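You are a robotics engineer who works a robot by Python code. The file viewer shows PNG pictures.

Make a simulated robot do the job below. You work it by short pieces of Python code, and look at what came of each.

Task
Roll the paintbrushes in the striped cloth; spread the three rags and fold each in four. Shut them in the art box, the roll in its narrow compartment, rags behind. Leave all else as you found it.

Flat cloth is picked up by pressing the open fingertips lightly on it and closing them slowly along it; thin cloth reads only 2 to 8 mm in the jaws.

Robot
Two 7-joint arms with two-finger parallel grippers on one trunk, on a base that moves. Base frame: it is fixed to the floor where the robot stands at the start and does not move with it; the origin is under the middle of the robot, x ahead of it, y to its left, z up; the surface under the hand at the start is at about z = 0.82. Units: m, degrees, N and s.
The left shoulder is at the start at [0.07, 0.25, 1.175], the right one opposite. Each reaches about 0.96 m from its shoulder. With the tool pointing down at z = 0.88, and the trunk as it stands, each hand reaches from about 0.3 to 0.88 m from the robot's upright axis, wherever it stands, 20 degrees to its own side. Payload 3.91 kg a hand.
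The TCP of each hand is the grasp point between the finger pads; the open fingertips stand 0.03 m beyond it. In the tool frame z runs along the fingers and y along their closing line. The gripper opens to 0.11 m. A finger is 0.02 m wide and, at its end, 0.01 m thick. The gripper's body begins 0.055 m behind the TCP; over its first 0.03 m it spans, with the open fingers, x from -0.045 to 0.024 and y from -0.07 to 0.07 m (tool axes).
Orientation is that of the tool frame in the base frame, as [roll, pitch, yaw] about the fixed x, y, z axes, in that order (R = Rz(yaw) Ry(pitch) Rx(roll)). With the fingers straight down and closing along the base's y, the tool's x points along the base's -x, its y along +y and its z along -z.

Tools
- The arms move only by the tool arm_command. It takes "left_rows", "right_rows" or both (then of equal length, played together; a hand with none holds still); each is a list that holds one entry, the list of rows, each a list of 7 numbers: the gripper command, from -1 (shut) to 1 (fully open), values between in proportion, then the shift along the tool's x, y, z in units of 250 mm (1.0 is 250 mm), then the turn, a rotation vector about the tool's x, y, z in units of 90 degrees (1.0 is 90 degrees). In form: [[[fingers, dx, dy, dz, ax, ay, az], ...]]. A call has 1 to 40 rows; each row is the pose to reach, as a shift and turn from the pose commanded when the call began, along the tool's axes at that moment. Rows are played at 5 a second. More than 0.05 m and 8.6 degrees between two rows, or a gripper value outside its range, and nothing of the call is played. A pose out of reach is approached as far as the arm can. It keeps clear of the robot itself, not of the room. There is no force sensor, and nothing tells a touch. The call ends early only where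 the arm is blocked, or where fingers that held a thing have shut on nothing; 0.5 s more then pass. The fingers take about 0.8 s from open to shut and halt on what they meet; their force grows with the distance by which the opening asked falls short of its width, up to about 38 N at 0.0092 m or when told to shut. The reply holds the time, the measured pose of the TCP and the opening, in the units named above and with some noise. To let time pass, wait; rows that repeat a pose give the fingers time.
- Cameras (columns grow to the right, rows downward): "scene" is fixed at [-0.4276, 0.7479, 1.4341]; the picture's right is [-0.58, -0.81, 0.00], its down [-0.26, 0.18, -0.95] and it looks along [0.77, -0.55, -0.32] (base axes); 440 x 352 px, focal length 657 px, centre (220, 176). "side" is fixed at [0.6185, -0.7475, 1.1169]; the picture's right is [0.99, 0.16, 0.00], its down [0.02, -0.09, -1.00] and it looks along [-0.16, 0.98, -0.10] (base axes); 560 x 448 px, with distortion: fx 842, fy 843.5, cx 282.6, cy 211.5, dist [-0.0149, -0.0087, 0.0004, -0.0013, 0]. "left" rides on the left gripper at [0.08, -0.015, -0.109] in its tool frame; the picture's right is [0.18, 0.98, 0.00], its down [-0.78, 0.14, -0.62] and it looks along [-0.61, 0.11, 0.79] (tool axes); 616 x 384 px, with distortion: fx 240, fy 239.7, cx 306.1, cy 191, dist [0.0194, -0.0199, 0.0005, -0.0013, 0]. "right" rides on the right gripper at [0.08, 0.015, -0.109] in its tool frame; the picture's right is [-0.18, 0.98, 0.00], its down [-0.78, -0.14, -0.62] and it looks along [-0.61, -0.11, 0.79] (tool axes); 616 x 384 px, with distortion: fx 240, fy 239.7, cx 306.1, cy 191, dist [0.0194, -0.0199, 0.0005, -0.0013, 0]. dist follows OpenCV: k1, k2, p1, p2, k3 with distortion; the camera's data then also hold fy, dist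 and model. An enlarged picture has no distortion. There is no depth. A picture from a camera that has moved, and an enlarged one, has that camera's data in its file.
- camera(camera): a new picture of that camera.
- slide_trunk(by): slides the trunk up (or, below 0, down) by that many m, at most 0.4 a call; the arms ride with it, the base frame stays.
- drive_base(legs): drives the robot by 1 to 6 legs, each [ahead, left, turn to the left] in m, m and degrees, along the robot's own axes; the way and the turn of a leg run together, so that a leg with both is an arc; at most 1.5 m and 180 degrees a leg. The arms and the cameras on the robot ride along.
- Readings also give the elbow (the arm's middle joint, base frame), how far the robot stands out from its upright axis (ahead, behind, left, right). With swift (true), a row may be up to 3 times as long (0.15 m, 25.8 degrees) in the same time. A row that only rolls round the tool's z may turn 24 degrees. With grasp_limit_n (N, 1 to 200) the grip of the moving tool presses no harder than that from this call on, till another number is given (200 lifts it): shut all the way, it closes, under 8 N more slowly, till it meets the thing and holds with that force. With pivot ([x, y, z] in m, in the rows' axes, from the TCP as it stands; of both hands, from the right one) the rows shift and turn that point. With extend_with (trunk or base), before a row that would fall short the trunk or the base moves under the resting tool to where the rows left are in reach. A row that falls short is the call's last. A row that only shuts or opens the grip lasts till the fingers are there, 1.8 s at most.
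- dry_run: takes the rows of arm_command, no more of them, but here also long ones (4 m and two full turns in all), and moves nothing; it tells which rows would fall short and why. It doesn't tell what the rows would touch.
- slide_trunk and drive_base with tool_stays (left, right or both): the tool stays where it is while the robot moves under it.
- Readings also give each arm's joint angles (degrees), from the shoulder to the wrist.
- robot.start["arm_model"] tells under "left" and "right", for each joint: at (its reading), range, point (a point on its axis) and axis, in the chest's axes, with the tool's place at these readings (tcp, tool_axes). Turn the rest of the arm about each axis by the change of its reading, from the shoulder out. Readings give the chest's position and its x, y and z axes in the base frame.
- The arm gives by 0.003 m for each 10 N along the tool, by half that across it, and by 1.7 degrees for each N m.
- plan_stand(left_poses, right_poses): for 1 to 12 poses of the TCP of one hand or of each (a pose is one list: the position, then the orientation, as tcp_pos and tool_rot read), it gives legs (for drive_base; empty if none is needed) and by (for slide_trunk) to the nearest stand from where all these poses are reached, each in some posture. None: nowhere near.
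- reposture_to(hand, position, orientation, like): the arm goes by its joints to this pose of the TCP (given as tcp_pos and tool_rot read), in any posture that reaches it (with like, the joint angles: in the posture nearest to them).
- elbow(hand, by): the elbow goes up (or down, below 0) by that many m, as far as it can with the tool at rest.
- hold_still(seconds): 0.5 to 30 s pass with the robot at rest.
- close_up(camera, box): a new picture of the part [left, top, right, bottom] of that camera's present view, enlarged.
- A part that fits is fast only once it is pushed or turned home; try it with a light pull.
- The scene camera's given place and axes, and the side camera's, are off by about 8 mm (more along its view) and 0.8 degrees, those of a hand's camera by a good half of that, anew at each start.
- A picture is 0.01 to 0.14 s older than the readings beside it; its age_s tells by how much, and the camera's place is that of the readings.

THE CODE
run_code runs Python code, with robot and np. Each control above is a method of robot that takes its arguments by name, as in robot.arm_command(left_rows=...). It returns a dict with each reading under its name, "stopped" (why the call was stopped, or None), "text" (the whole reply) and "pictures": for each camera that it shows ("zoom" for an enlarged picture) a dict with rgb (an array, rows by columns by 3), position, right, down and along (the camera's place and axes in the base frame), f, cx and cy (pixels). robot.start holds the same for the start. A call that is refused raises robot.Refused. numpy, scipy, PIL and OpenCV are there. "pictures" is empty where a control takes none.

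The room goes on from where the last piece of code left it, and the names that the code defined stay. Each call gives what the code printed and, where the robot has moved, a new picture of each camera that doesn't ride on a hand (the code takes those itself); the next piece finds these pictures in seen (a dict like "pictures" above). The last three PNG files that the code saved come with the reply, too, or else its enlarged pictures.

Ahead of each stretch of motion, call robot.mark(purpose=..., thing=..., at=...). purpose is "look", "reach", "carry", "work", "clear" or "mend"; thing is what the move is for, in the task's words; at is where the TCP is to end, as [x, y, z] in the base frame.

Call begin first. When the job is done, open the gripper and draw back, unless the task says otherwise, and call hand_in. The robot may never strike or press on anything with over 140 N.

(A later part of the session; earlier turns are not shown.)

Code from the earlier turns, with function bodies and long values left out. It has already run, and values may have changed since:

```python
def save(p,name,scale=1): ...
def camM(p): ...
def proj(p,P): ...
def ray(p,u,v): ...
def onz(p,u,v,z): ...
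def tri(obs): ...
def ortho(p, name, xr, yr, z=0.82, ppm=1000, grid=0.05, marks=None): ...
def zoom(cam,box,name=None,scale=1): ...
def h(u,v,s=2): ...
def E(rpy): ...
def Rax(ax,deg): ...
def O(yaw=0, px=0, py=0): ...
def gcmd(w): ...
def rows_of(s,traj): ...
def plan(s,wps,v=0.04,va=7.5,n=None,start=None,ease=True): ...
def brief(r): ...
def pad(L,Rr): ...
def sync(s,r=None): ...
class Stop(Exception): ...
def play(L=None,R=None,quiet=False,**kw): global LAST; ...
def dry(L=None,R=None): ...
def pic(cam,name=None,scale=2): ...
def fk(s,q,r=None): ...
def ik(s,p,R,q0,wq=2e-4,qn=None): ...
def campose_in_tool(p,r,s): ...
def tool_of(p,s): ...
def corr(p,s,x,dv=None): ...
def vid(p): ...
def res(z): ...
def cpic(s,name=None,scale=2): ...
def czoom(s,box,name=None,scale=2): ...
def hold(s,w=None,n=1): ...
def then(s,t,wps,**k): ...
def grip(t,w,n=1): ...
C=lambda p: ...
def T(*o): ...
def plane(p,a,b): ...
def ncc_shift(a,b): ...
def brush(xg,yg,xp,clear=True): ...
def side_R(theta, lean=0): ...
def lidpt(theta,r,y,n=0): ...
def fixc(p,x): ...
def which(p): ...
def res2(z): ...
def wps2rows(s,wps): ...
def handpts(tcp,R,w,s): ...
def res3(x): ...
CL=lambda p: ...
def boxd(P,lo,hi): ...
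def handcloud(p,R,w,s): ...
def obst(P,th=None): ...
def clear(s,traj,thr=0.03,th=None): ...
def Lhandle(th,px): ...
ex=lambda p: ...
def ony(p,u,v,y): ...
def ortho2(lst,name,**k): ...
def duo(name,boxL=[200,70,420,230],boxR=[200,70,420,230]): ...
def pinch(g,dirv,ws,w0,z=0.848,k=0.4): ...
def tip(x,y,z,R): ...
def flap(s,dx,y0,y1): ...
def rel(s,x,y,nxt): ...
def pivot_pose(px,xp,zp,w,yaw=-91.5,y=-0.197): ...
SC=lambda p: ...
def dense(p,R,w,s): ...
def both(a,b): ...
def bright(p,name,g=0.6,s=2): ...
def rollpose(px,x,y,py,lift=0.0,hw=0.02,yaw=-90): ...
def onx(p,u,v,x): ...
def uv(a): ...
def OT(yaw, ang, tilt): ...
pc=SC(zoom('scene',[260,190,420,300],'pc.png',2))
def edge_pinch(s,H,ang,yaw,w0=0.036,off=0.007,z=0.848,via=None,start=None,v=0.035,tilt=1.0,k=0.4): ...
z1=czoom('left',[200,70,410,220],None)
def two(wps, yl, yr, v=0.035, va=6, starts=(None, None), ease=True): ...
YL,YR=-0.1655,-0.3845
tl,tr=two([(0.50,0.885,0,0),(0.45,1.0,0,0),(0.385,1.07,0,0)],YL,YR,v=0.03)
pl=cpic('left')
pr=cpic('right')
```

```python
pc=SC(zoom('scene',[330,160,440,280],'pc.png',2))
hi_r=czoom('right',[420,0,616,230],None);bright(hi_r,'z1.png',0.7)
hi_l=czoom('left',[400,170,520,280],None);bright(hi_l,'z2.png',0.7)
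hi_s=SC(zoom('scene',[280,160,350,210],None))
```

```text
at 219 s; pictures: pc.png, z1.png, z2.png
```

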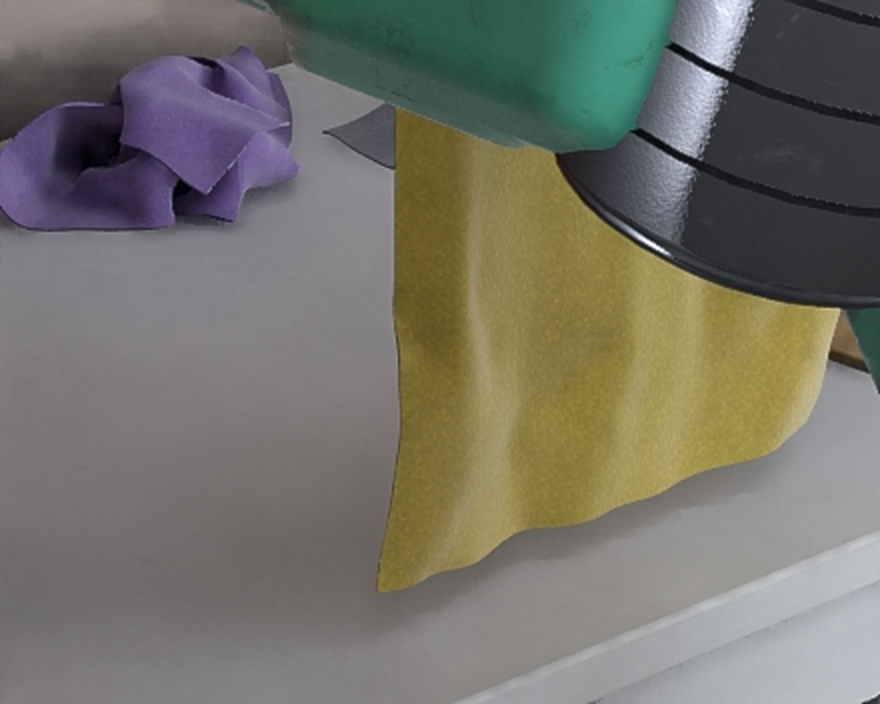

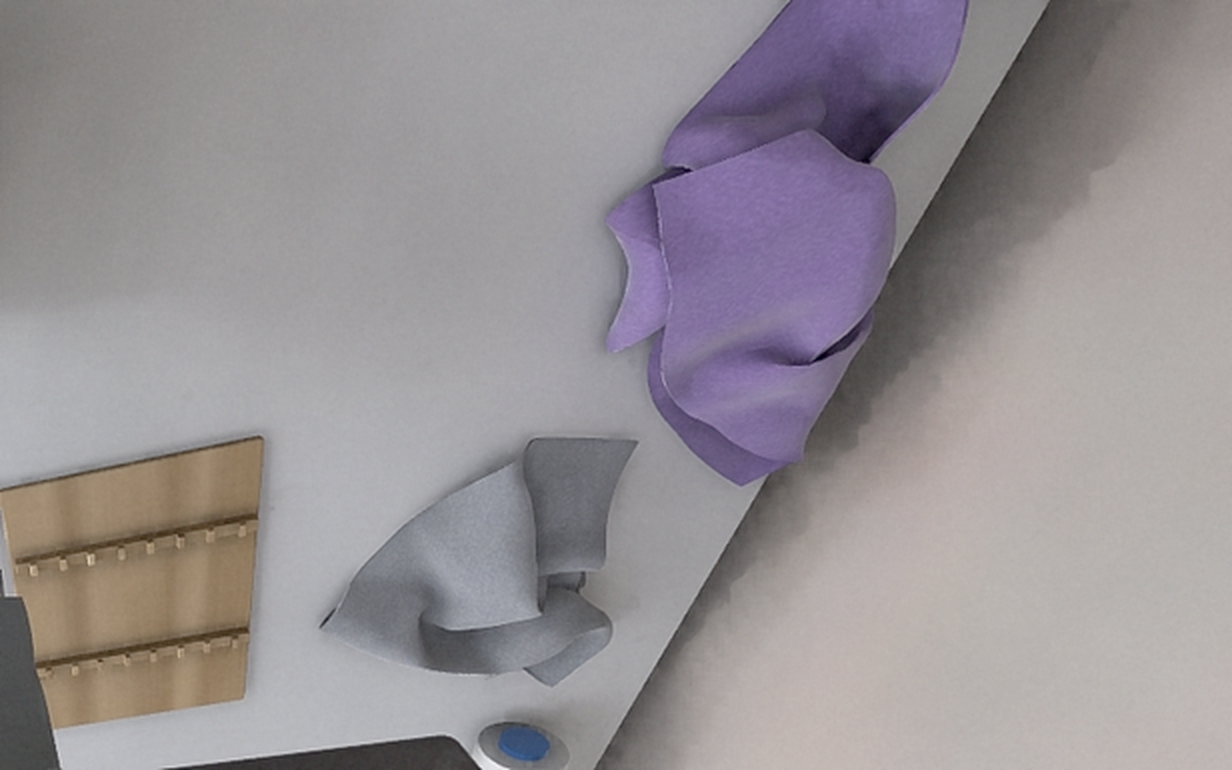

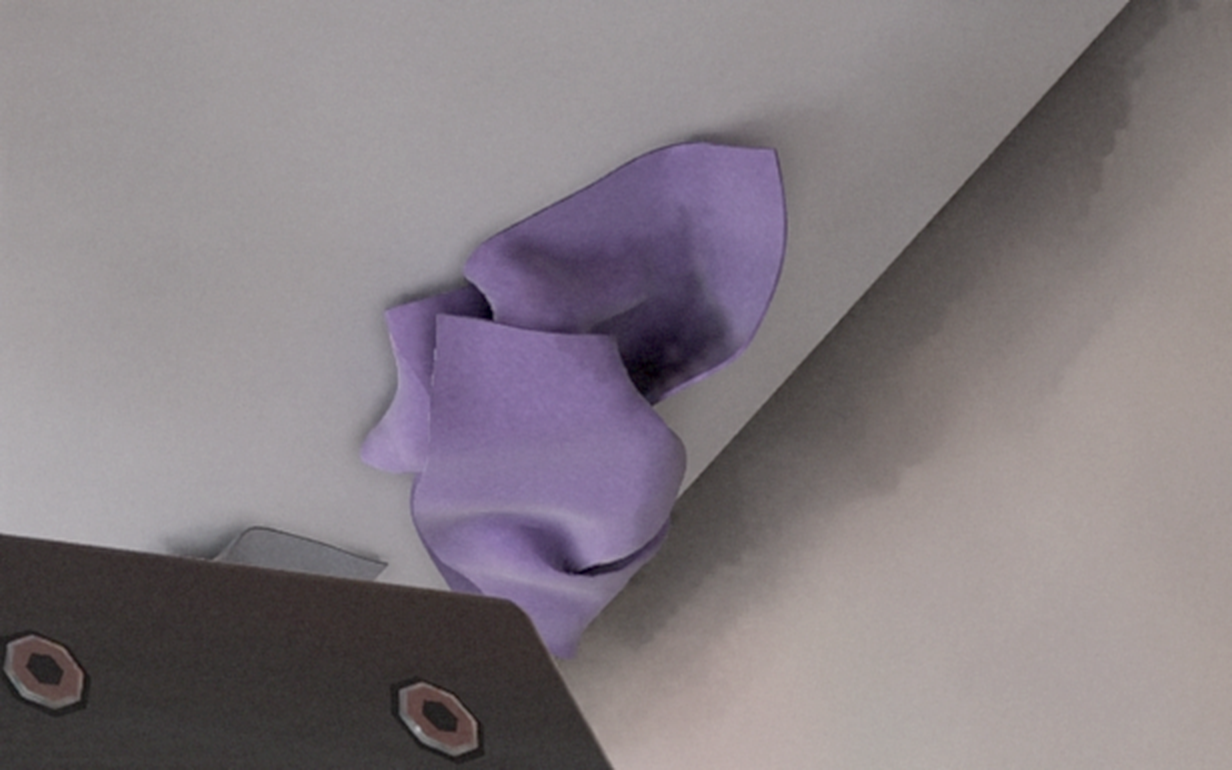

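```python
print(tri([(pl,*h(596,144)),(pc,*h(378,591))]))
for z in (0.821,0.84): print(onz(pr,*h(636,178),z).round(3))
for u,v in [(378,591),(530,528),(680,482),(770,455),(815,400)]: print(onx(pc,*h(u,v),0.385).round(3))
z1=czoom('right',[270,40,370,140],None);bright(z1,'z1.png',0.7)
```

```text
(array([ 0.37926952, -0.1569693 ,  0.84163   ]), [0.004833469815955054, 0.0048334698159550465])
[ 0.396 -0.405  0.821]
[ 0.396 -0.4    0.84 ]
[ 0.385 -0.156  0.839]
[ 0.385 -0.233  0.841]
[ 0.385 -0.313  0.837]
[ 0.385 -0.365  0.834]
[ 0.385 -0.388  0.85 ]
at 219 s; pictures: z1.png
```

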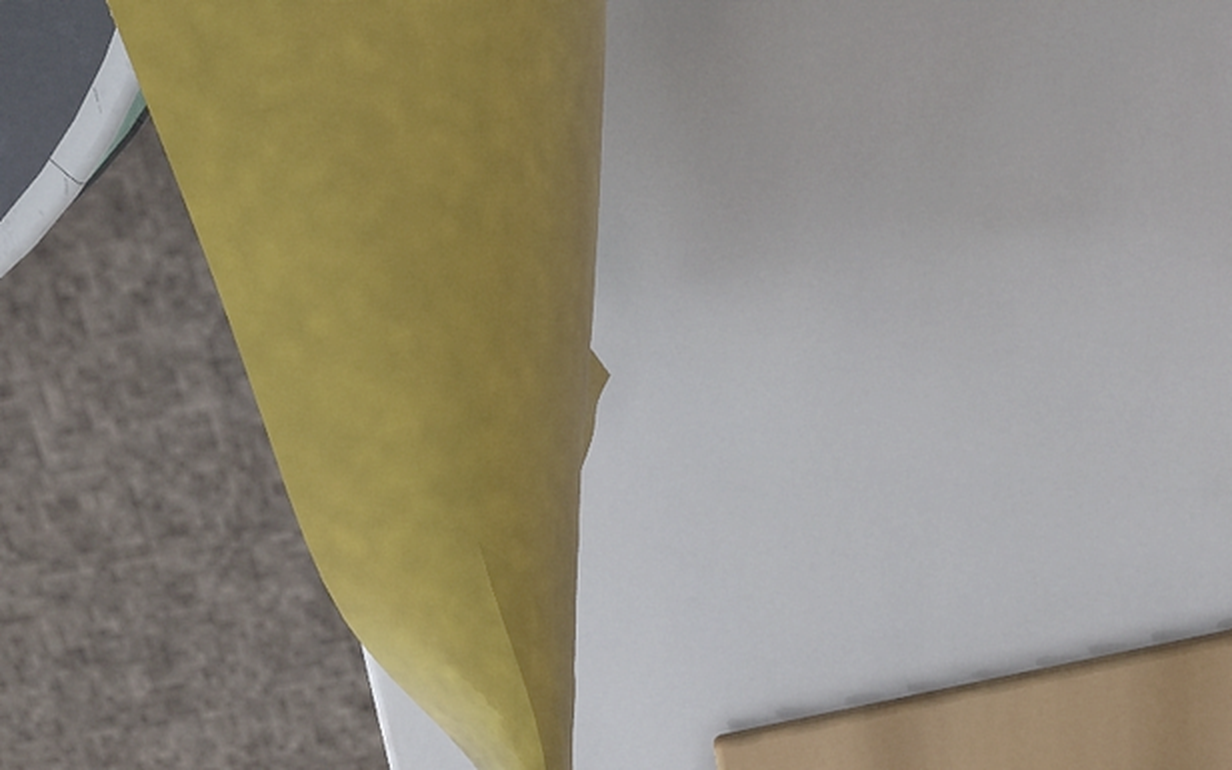

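```python
robot.mark(purpose='work',thing='yellow rag',at=[0.655,-0.165,0.857])
tl,tr=two([(0.393,1.053,0,0),(0.43,1.036,-3,0),(0.485,0.99,-8,0),(0.555,0.917,-15,0),(0.612,0.858,-20,0),(0.642,0.829,-20,0)],YL,YR,v=0.026)
clear('left',tl);clear('right',tr);both(tl,tr);dry(L=tl,R=tr)
r=play(L=tl,R=tr,grasp_limit_n=25)
a,b=duo('d.png',[150,0,470,260],[150,0,470,260])
pc=SC(zoom('scene',[260,190,420,300],'pc.png',2))
```

```text
left n=16 {'fing-table': (0.009, 15)}
right n=16 {'fing-table': (0.009, 15)}
hands (0.054, 'wrist', 'cam', 0)
every row is in reach
t=222.5 stop=None
  l p[0.6523, -0.1649, 0.8567] rot[-160.1, -0.3, 89.7] w0.0025 err(mm)[ 0.   0.6 -0.5] q[81, 10, -96, 59, 101, -92, -41]
  r p[0.6522, -0.3833, 0.8566] rot[-160.0, 0.1, 90.1] w0.0025 err(mm)[-0.1  1.2 -0.6] q[90, 25, -112, 68, -68, 85, -51]
at 223 s; pictures: scene, side, d.png, pc.png
```

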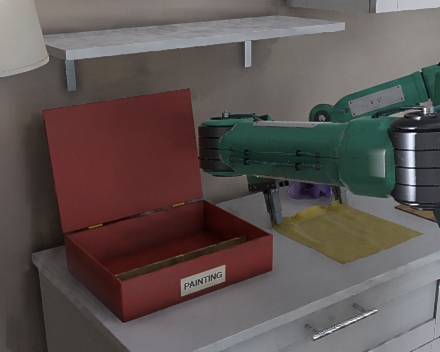

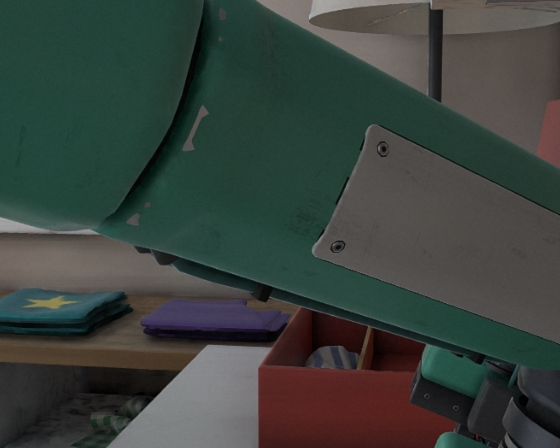

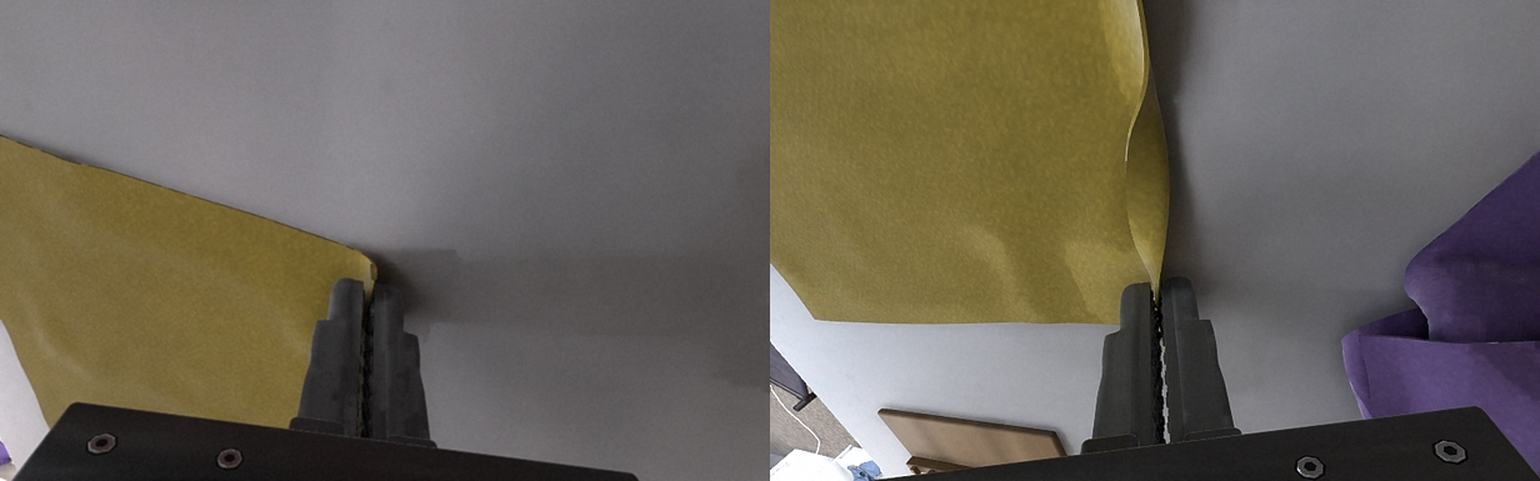

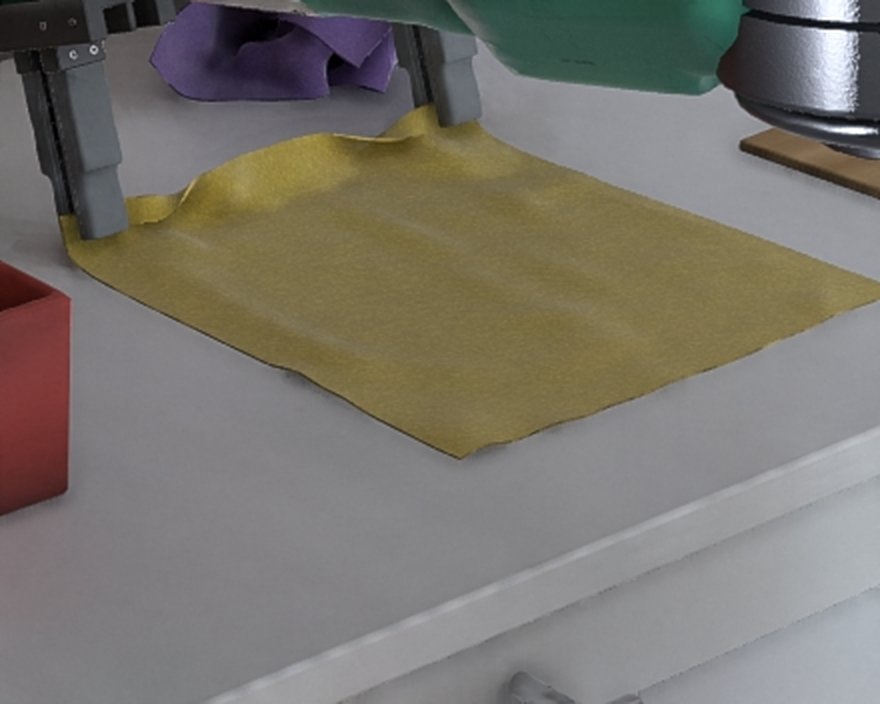

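```python
print('near left',onz(pc,*h(461,458),0.8205).round(4))
print('near right',onz(b,(814-770)*616/770,320*384/481,0.8205).round(4))
robot.mark(purpose='clear',thing='yellow rag',at=[0.43,-0.165,0.91])
tl,tr=two([(0.645,0.8275,-20,0.0)],YL+0.002,YR-0.002,ease=False)
l2,r2=two([(0.653,0.8295,-18,0.018)],YL+0.002,YR-0.002,starts=(tl[-1],tr[-1]),ease=False);tl+=l2;tr+=r2
l2,r2=two([(0.668,0.828,-12,0.02),(0.683,0.830,-8,0.02),(0.685,0.86,-4,0.025)],YL+0.002,YR-0.002,v=0.014,starts=(tl[-1],tr[-1]),ease=False);tl+=l2;tr+=r2
l2,r2=two([(0.64,0.90,0,0.036),(0.50,0.91,0,0.036),(0.43,0.89,0,0.036)],YL,YR,v=0.04,starts=(tl[-1],tr[-1]));tl+=l2;tr+=r2
clear('left',tl);clear('right',tr);both(tl,tr)
r=play(L=tl,R=tr,grasp_limit_n=25)
pl=cpic('left');bright(pl,'pl.png',0.7)
pr=cpic('right');bright(pr,'pr.png',0.7)
pc=SC(zoom('scene',[255,180,435,300],'pc.png',2))
```

```text
near left [ 0.4122 -0.1553  0.8205]
near right [ 0.4113 -0.4087  0.8205]
left n=15 {'fing-table': (0.008, 1)}
right n=15 {'fing-table': (0.008, 1)}
hands (0.054, 'wrist', 'cam', 8)
t=226.2 stop=None
  l p[0.4296, -0.1651, 0.9194] rot[179.8, 0.0, 90.0] w0.0355 err(mm)[-0.4  0.4 -0.6] q[90, 25, -99, 120, 84, -82, 6]
  r p[0.4302, -0.3844, 0.9196] rot[179.9, -0.1, 90.1] w0.0359 err(mm)[ 0.2  0.1 -0.4] q[106, 45, -120, 129, -92, 69, -9]
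at 226 s; pictures: scene, side, pl.png, pr.png, pc.png
```

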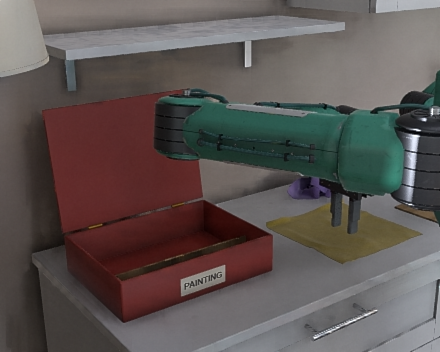

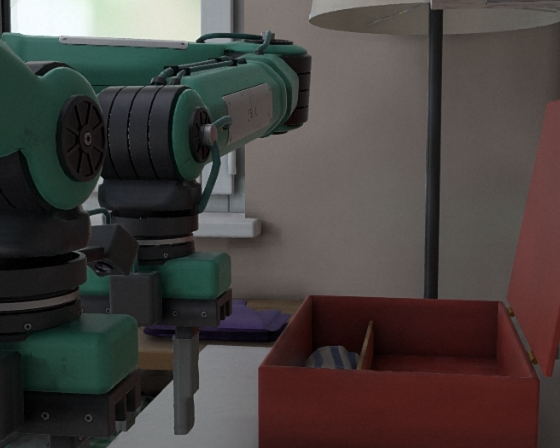

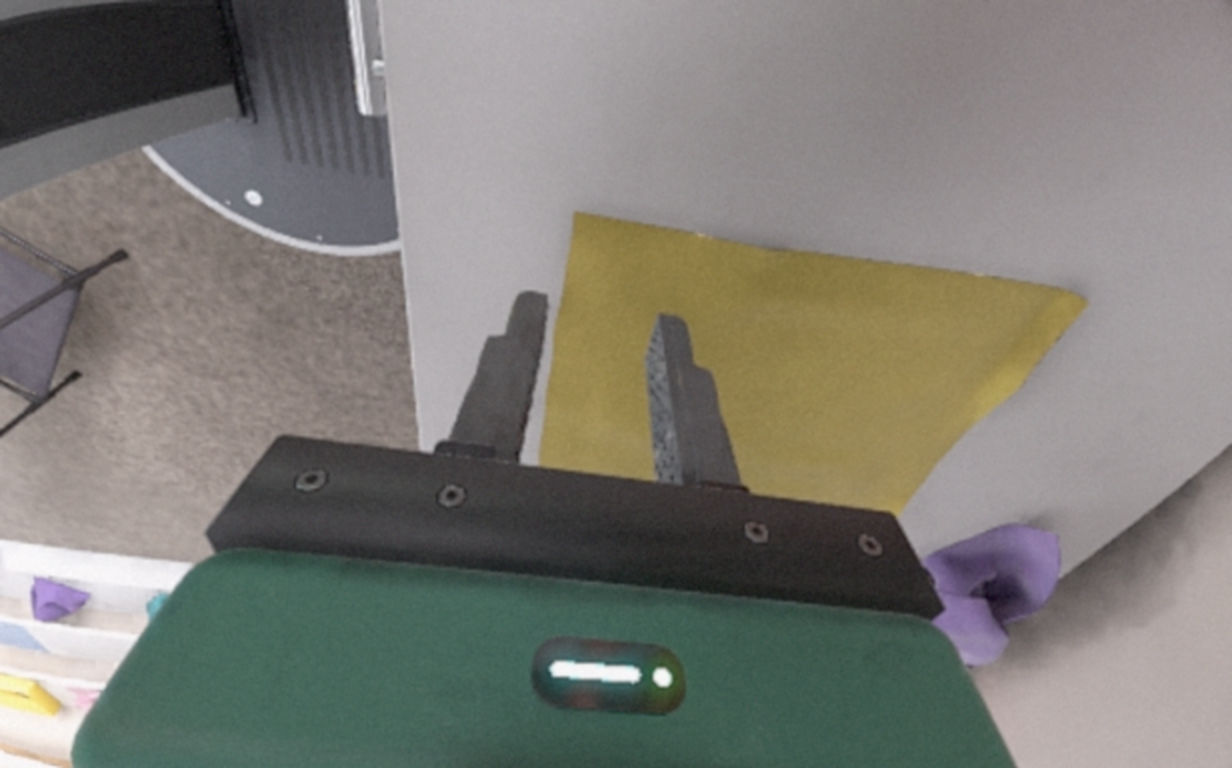

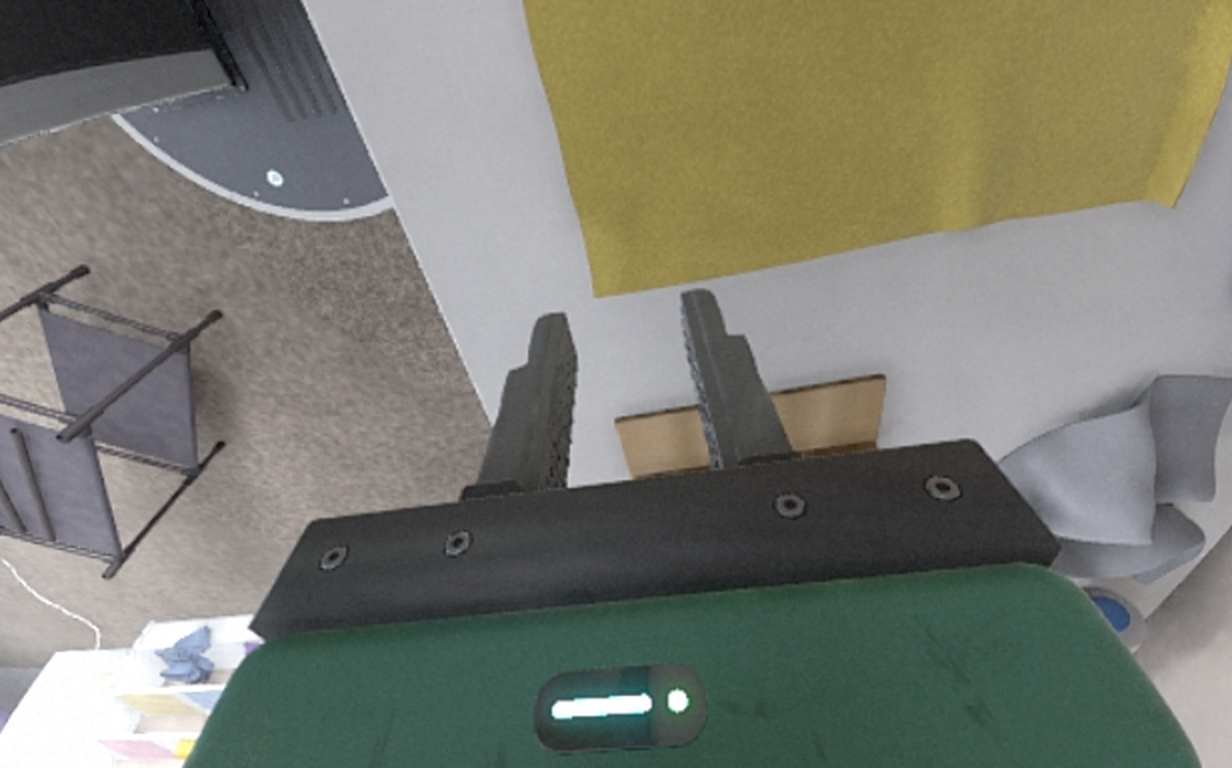

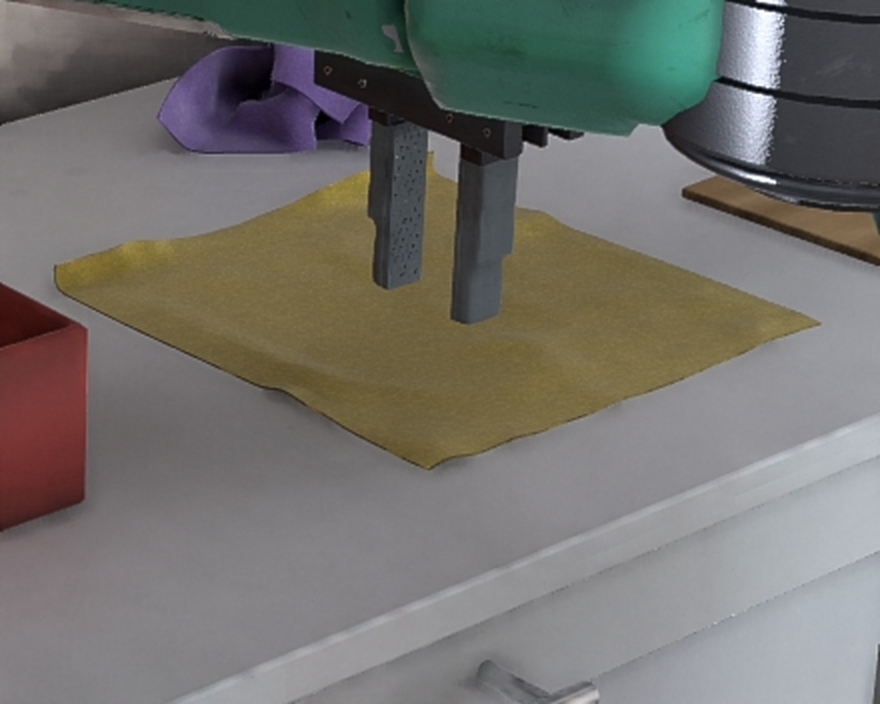

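```python
NL=onz(pl,*h(575,212),0.8205);NR=onz(pr,*h(594,297),0.8205)
print('NL',NL.round(4),onz(pl,*h(568,255),0.8205).round(4),'NR',NR.round(4),onz(pr,*h(588,255),0.8205).round(4))
print('FL',tri([(pl,*h(1086,301)),(pc,*h(55,266))]),'FR',tri([(pr,*h(1175,208)),(pc,*h(432,152))]))
print('far hem',onz(pl,*h(935,467),0.8205).round(4),onz(pl,*h(1040,285),0.8205).round(4),onz(pr,*h(1143,201),0.8205).round(4),onz(pr,*h(1228,70),0.8205).round(4))
ortho2([(pl,(0.38,0.72),(-0.30,-0.12)),(pr,(0.38,0.72),(-0.44,-0.28)),(pc,(0.38,0.72),(-0.44,-0.12))],'o.png',z=0.8205,ppm=2000,grid=0.05)
```

```text
NL [ 0.4154 -0.153   0.8205] [ 0.4149 -0.1732  0.8205] NR [ 0.4135 -0.4058  0.8205] [ 0.4151 -0.3847  0.8205]
FL (array([ 0.65039716, -0.1444602 ,  0.83530618]), [0.00018200466466693178, 0.00018200466466674505]) FR (array([ 0.65695292, -0.40150958,  0.8321155 ]), [0.0004938438190203477, 0.000493843819020471])
far hem [ 0.666  -0.2733  0.8205] [ 0.6388 -0.1464  0.8205] [ 0.654  -0.4021  0.8205] [ 0.6714 -0.3515  0.8205]
at 226 s; pictures: o.png
```

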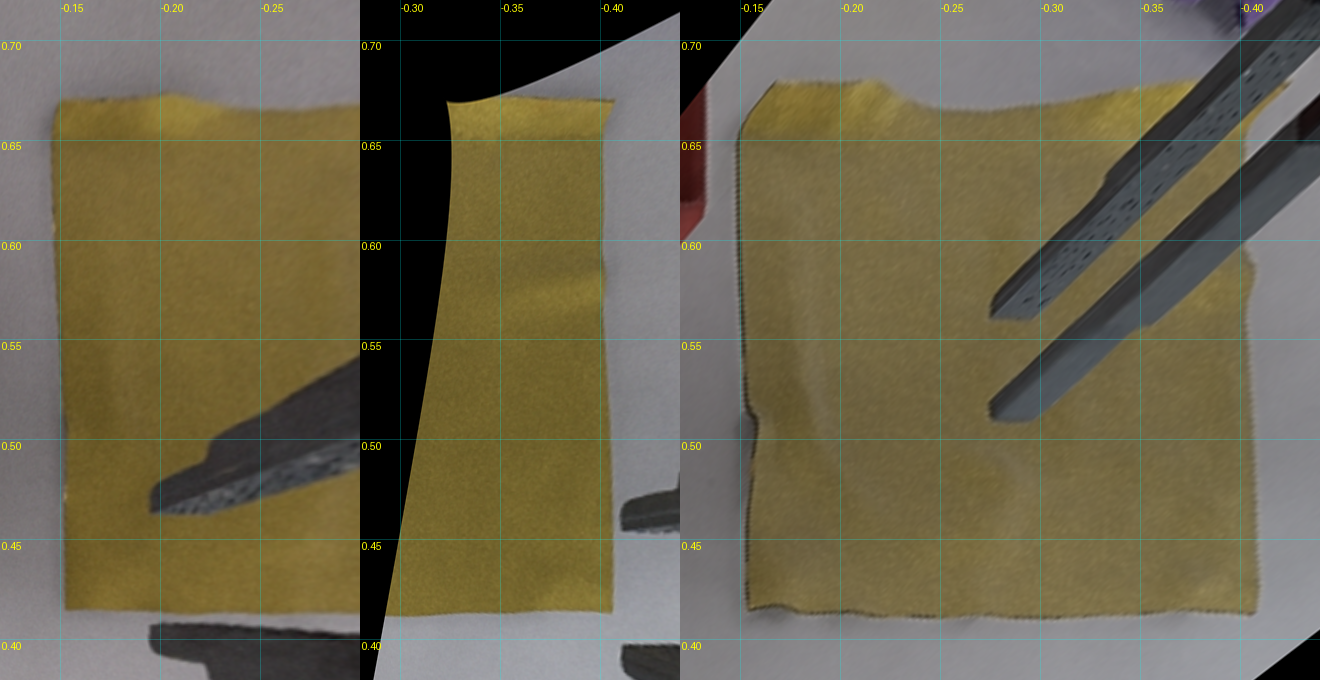

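```python
robot.mark(purpose='reach',thing='yellow rag',at=[0.438,-0.171,0.85])
YL,YR=-0.171,-0.388
tl=edge_pinch('left',(0.4150,YL),0,-90);tr=edge_pinch('right',(0.4145,YR),0,-90)
print(len(tl),len(tr));both(tl,tr)
r=play(L=tl,R=tr,grasp_limit_n=25)
a,b=duo('d.png')
```

```text
10 10
hands (0.052, 'wrist', 'cam', 1)
t=228.6 stop=None
  l p[0.4377, -0.1708, 0.8498] rot[179.0, 0.0, 90.0] w0.0027 err(mm)[-0.6  0.2  1.8] q[84, 23, -105, 116, 76, -77, 5]
  r p[0.4367, -0.3875, 0.85] rot[178.8, 0.1, 90.1] w0.0025 err(mm)[-1.1  0.5  2. ] q[99, 43, -124, 126, -103, 64, -6]
at 229 s; pictures: scene, side, d.png
```

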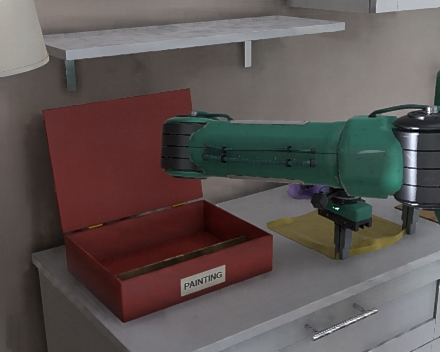

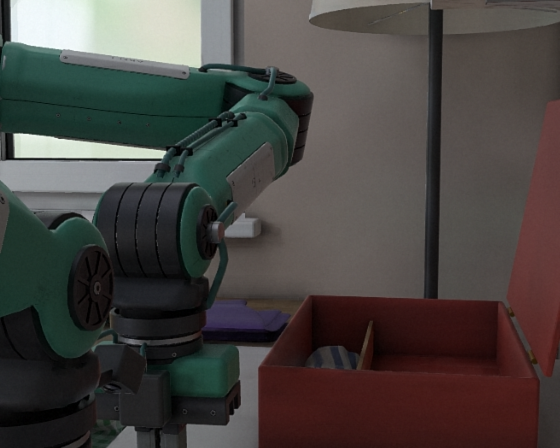

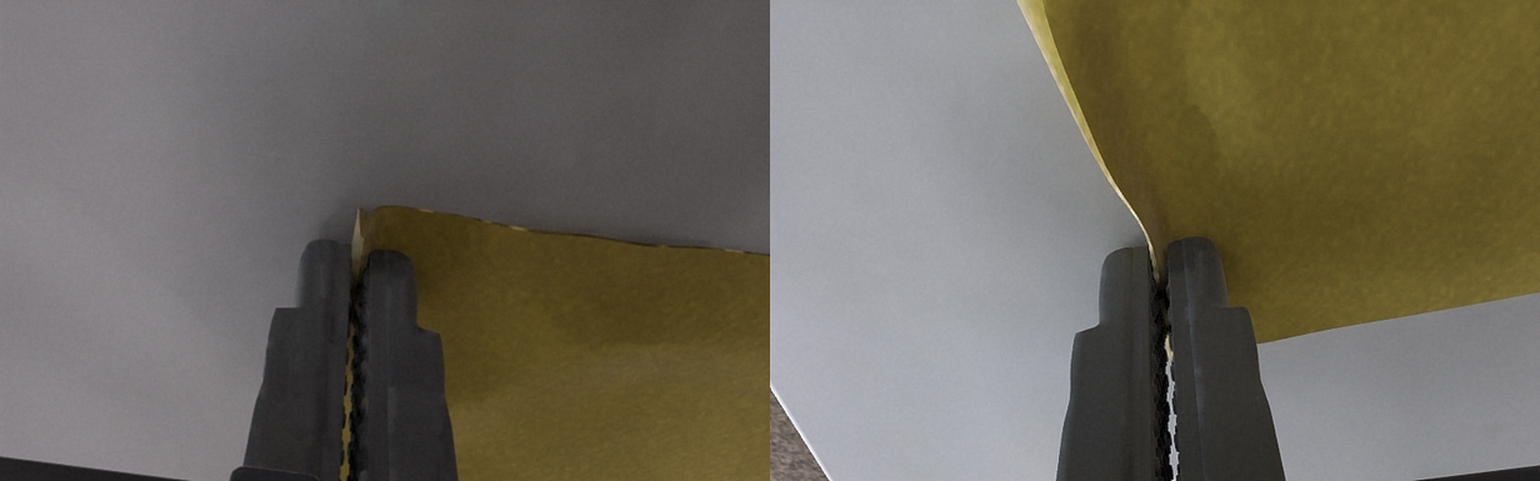

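```python
robot.mark(purpose='work',thing='yellow rag',at=[0.654,-0.165,0.857])
def arc2(x0,x1,yl0,yl1,yr0,yr1,px1,zend=0.830,apex=0.088,n=14):
    L=[];R=[]
    sp=np.ones(n);sp[0]=0.6;sp[-1]=0.5;sp[-2]=0.8;us=np.cumsum(sp)/sp.sum()
    for u in us:
        a=np.pi*(0.12+0.76*u);c0=np.cos(np.pi*0.12);s0=np.sin(np.pi*0.12)
        f=(c0-np.cos(a))/(2*c0);hh=(np.sin(a)-s0)/(1-s0)
        x=x0+(x1-x0)*f;z=0.821+(zend-0.821)*u+apex*hh;Rr=O(-90,px1*u**1.5)
        L.append((tip(x,yl0+(yl1-yl0)*f,z,Rr),Rr,0));R.append((tip(x,yr0+(yr1-yr0)*f,z,Rr),Rr,0))
    return L,R
tl,tr=arc2(0.4385,0.641,YL,YL+0.0075,YR,YR+0.003,-22,apex=0.082)
print(np.array([p+R_.apply([0,0,0.03]) for p,R_,w in tl]).round(3)[:,[0,2]].tolist())
r=play(L=tl,R=tr,grasp_limit_n=25)
a,b=duo('d.png',[150,0,470,260],[150,0,470,260])
pc=SC(zoom('scene',[255,180,375,270],'pc.png',2))
```

```text
[[0.444, 0.834], [0.455, 0.855], [0.469, 0.873], [0.485, 0.888], [0.503, 0.899], [0.523, 0.905], [0.543, 0.908], [0.563, 0.905], [0.582, 0.899], [0.6, 0.888], [0.615, 0.874], [0.629, 0.856], [0.637, 0.841], [0.641, 0.83]]
t=232.0 stop=None
  l p[0.6526, -0.1629, 0.8571] rot[-158.0, 0.0, 89.9] w0.0027 err(mm)[ 0.4  0.6 -0.7] q[81, 10, -96, 57, 103, -94, -43]
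  r p[0.652, -0.3848, 0.8575] rot[-158.0, -0.2, 90.1] w0.0025 err(mm)[-0.2  0.2 -0.3] q[91, 24, -114, 67, -65, 86, -53]
at 232 s; pictures: scene, side, d.png, pc.png
```

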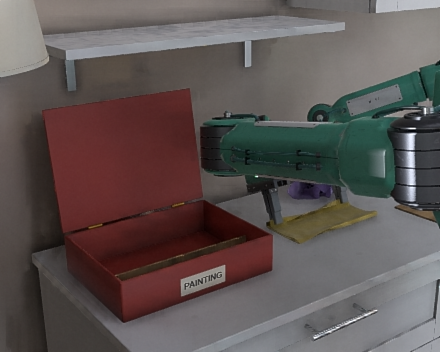

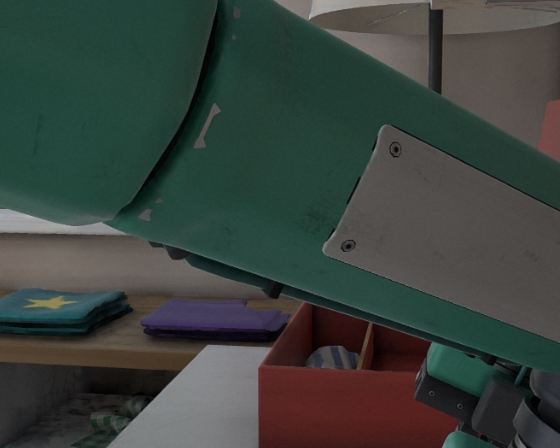

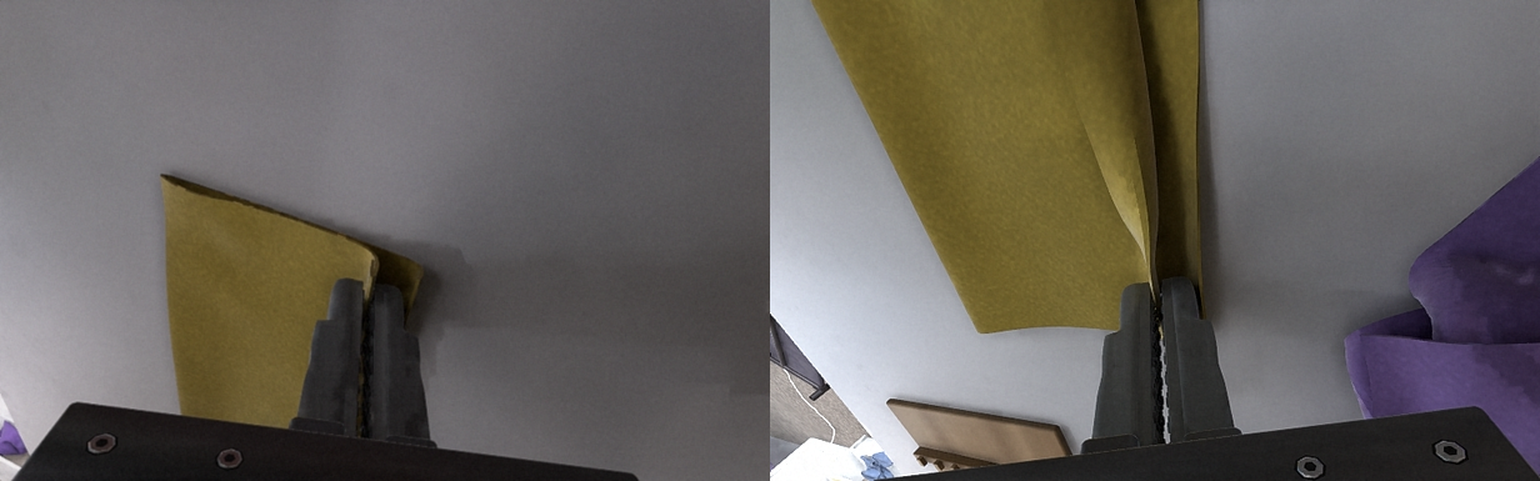

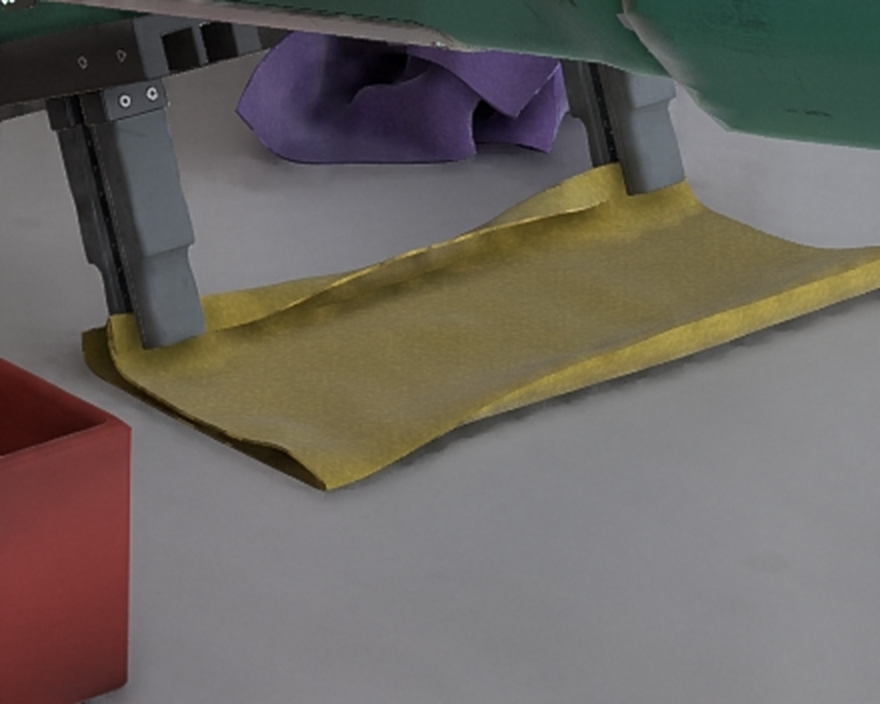

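```python
def release2(x,yl,yr,px,zpat=0.8225):
    rows=[(x+0.002,0.829,px,0.0),(x+0.010,0.8305,px*0.8,0.018),(x+0.019,0.8285,px*0.45,0.018),(x+0.027,0.8245,px*0.12,0.018),(x+0.029,zpat,0,0.018),(x+0.029,0.832,0,0.018)]
    f=lambda y:[(tip(a,y,z,O(-90,p)),O(-90,p),w) for a,z,p,w in rows]
    return f(yl),f(yr)
robot.mark(purpose='work',thing='yellow rag',at=[0.67,-0.163,0.853])
tl,tr=release2(0.641,YL+0.0085,YR+0.002,-22)
r=play(L=tl,R=tr,grasp_limit_n=25,quiet=True)
robot.mark(purpose='reach',thing='yellow rag',at=[0.60,-0.385,0.85])
tl=plan('left',[(np.array([0.66,-0.155,0.90]),O(-88),0.025),(np.array([0.61,-0.07,0.965]),O(-65),0.04),(np.array([0.57,0.12,0.975]),O(0),0.044)],v=0.04)
tr=plan('right',[(np.array([0.66,-0.386,0.895]),O(-86),0.025),(np.array([0.625,-0.39,0.925]),O(-50),0.036),(np.array([0.60,-0.392,0.92]),O(0),0.038)],v=0.04)
clear('left',tl);clear('right',tr);both(tl,tr);dry(L=tl,R=tr)
r=play(L=tl,R=tr)
pr=cpic('right');bright(pr,'pr.png',0.7)
pl=cpic('left');bright(pl,'pl.png',0.7)
pc=SC(zoom('scene',[255,175,385,265],'pc.png',2))
```

```text
left n=14 {}
right n=14 {}
hands (0.061, 'wrist', 'cam', 0)
every row is in reach
t=237.8 stop=None
  l p[0.5702, 0.1198, 0.9747] rot[-180.0, -0.3, 179.8] w0.0435 err(mm)[ 0.2 -0.2 -0.3] q[97, 58, -100, 105, 93, -85, 47]
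  r p[0.6007, -0.3915, 0.9192] rot[-179.9, 0.1, 179.9] w0.0386 err(mm)[ 0.7  0.5 -0.8] q[100, 38, -113, 99, -84, 72, -122]
at 238 s; pictures: scene, side, pr.png, pl.png, pc.png
```

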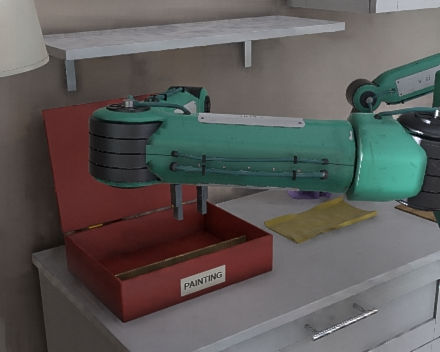

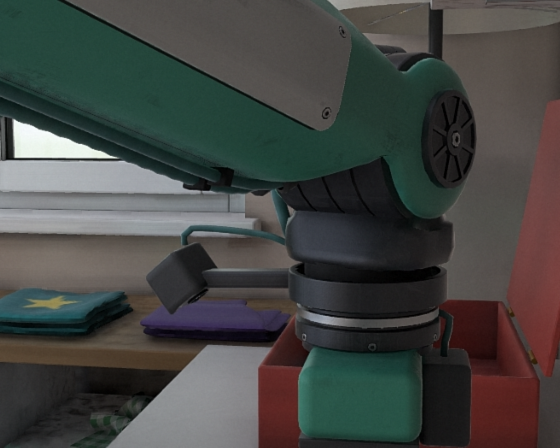

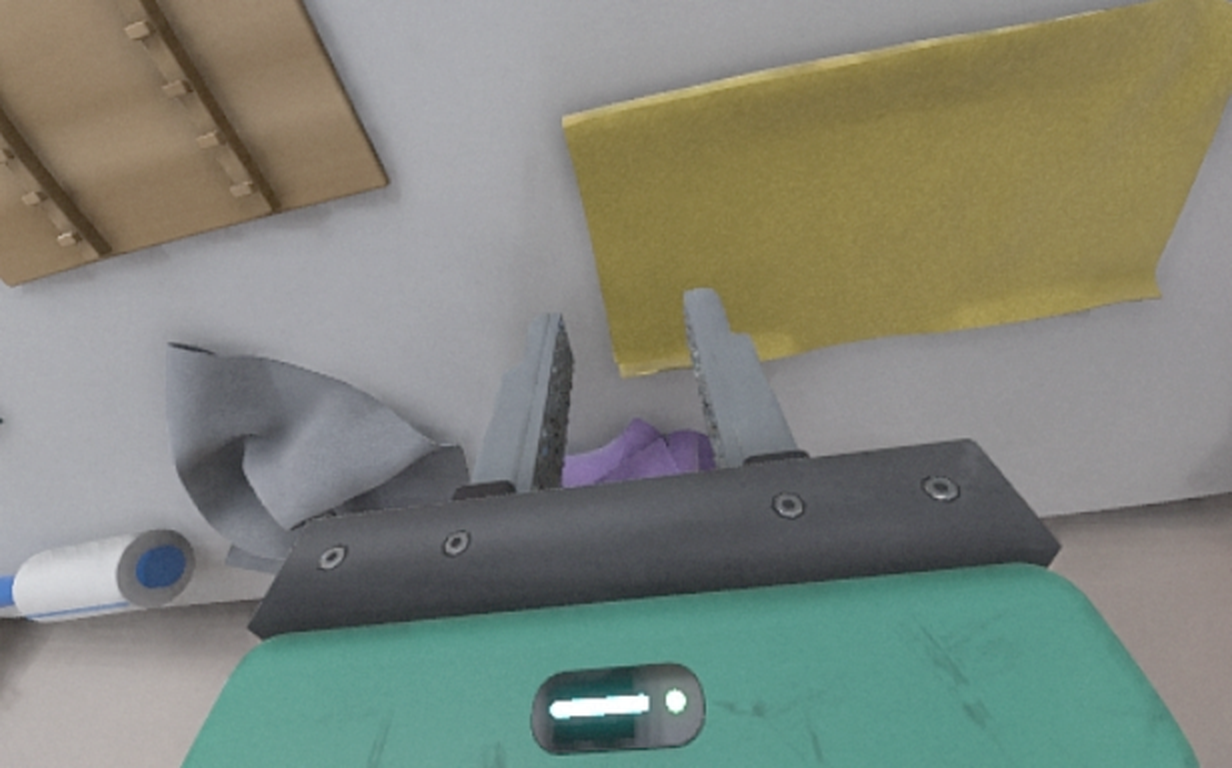

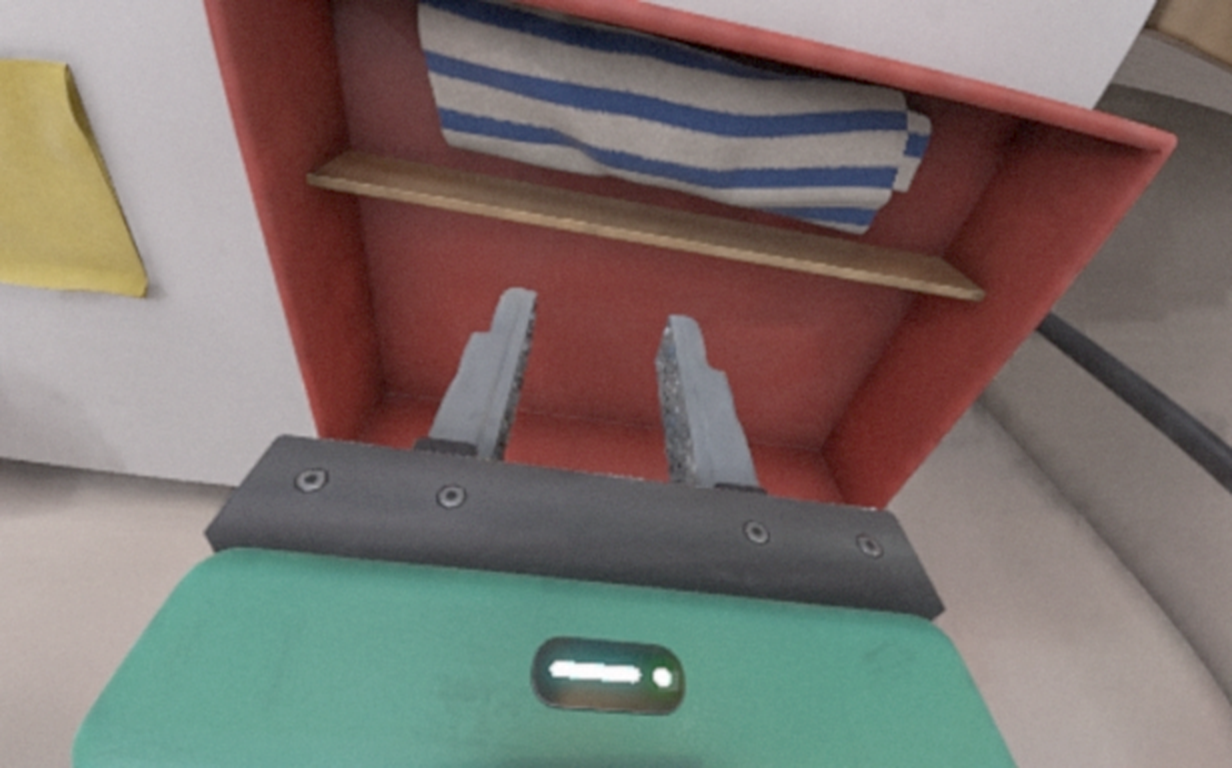

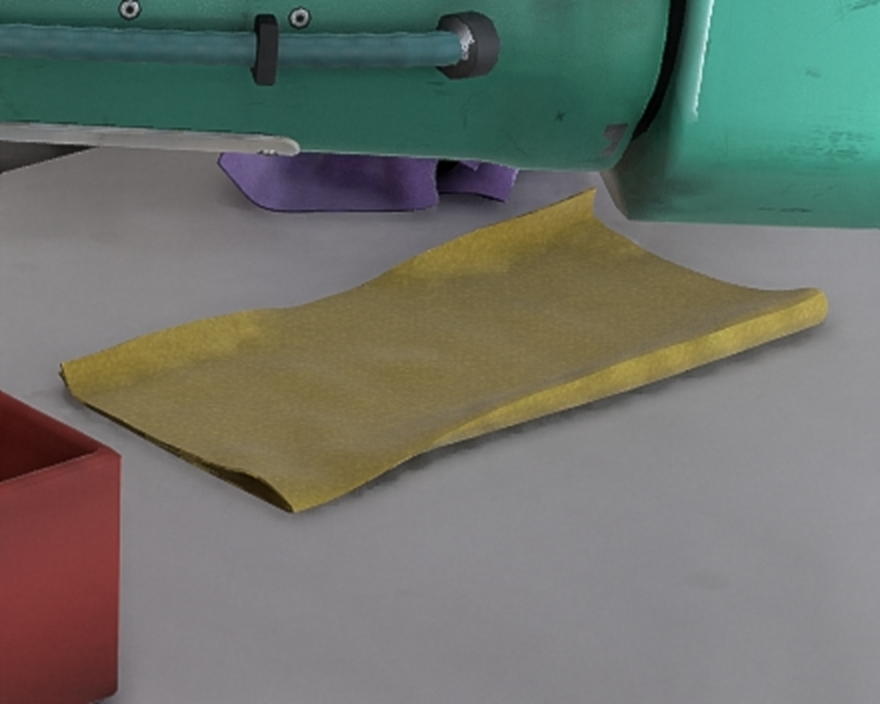

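```python
for nm,p,(u,v),z in [('R near',pr,(563,120),0.826),('R mid',pr,(593,245),0.822),('R far',pr,(615,360),0.822),('R corner',pr,(621,377),0.832),('L far',pr,(1156,270),0.822),('L mid',pr,(1195,170),0.822),
   ('L near',pl,(67,64),0.822),('L mid',pl,(108,178),0.822),('L far',pl,(147,285),0.824),('far mid',pr,(900,337),0.823),('near mid',pr,(900,46),0.826)]:
    print(nm,onz(p,*h(u,v),z).round(4))
z1=czoom('right',[250,40,400,200],None);bright(z1,'z1.png',0.7)
ortho2([(pr,(0.50,0.70),(-0.44,-0.12)),(pc,(0.50,0.70),(-0.44,-0.12))],'o.png',z=0.822,ppm=2200,grid=0.05)
```

```text
R near [ 0.5476 -0.4046  0.826 ]
R mid [ 0.5981 -0.4041  0.822 ]
R far [ 0.6611 -0.4057  0.822 ]
R corner [ 0.6652 -0.4033  0.832 ]
L far [ 0.6559 -0.1501  0.822 ]
L mid [ 0.6096 -0.1533  0.822 ]
L near [ 0.5461 -0.1414  0.822 ]
L mid [ 0.6002 -0.142   0.822 ]
L far [ 0.663  -0.1436  0.824 ]
far mid [ 0.6723 -0.2628  0.823 ]
near mid [ 0.5462 -0.2854  0.826 ]
at 238 s; pictures: z1.png, o.png
```

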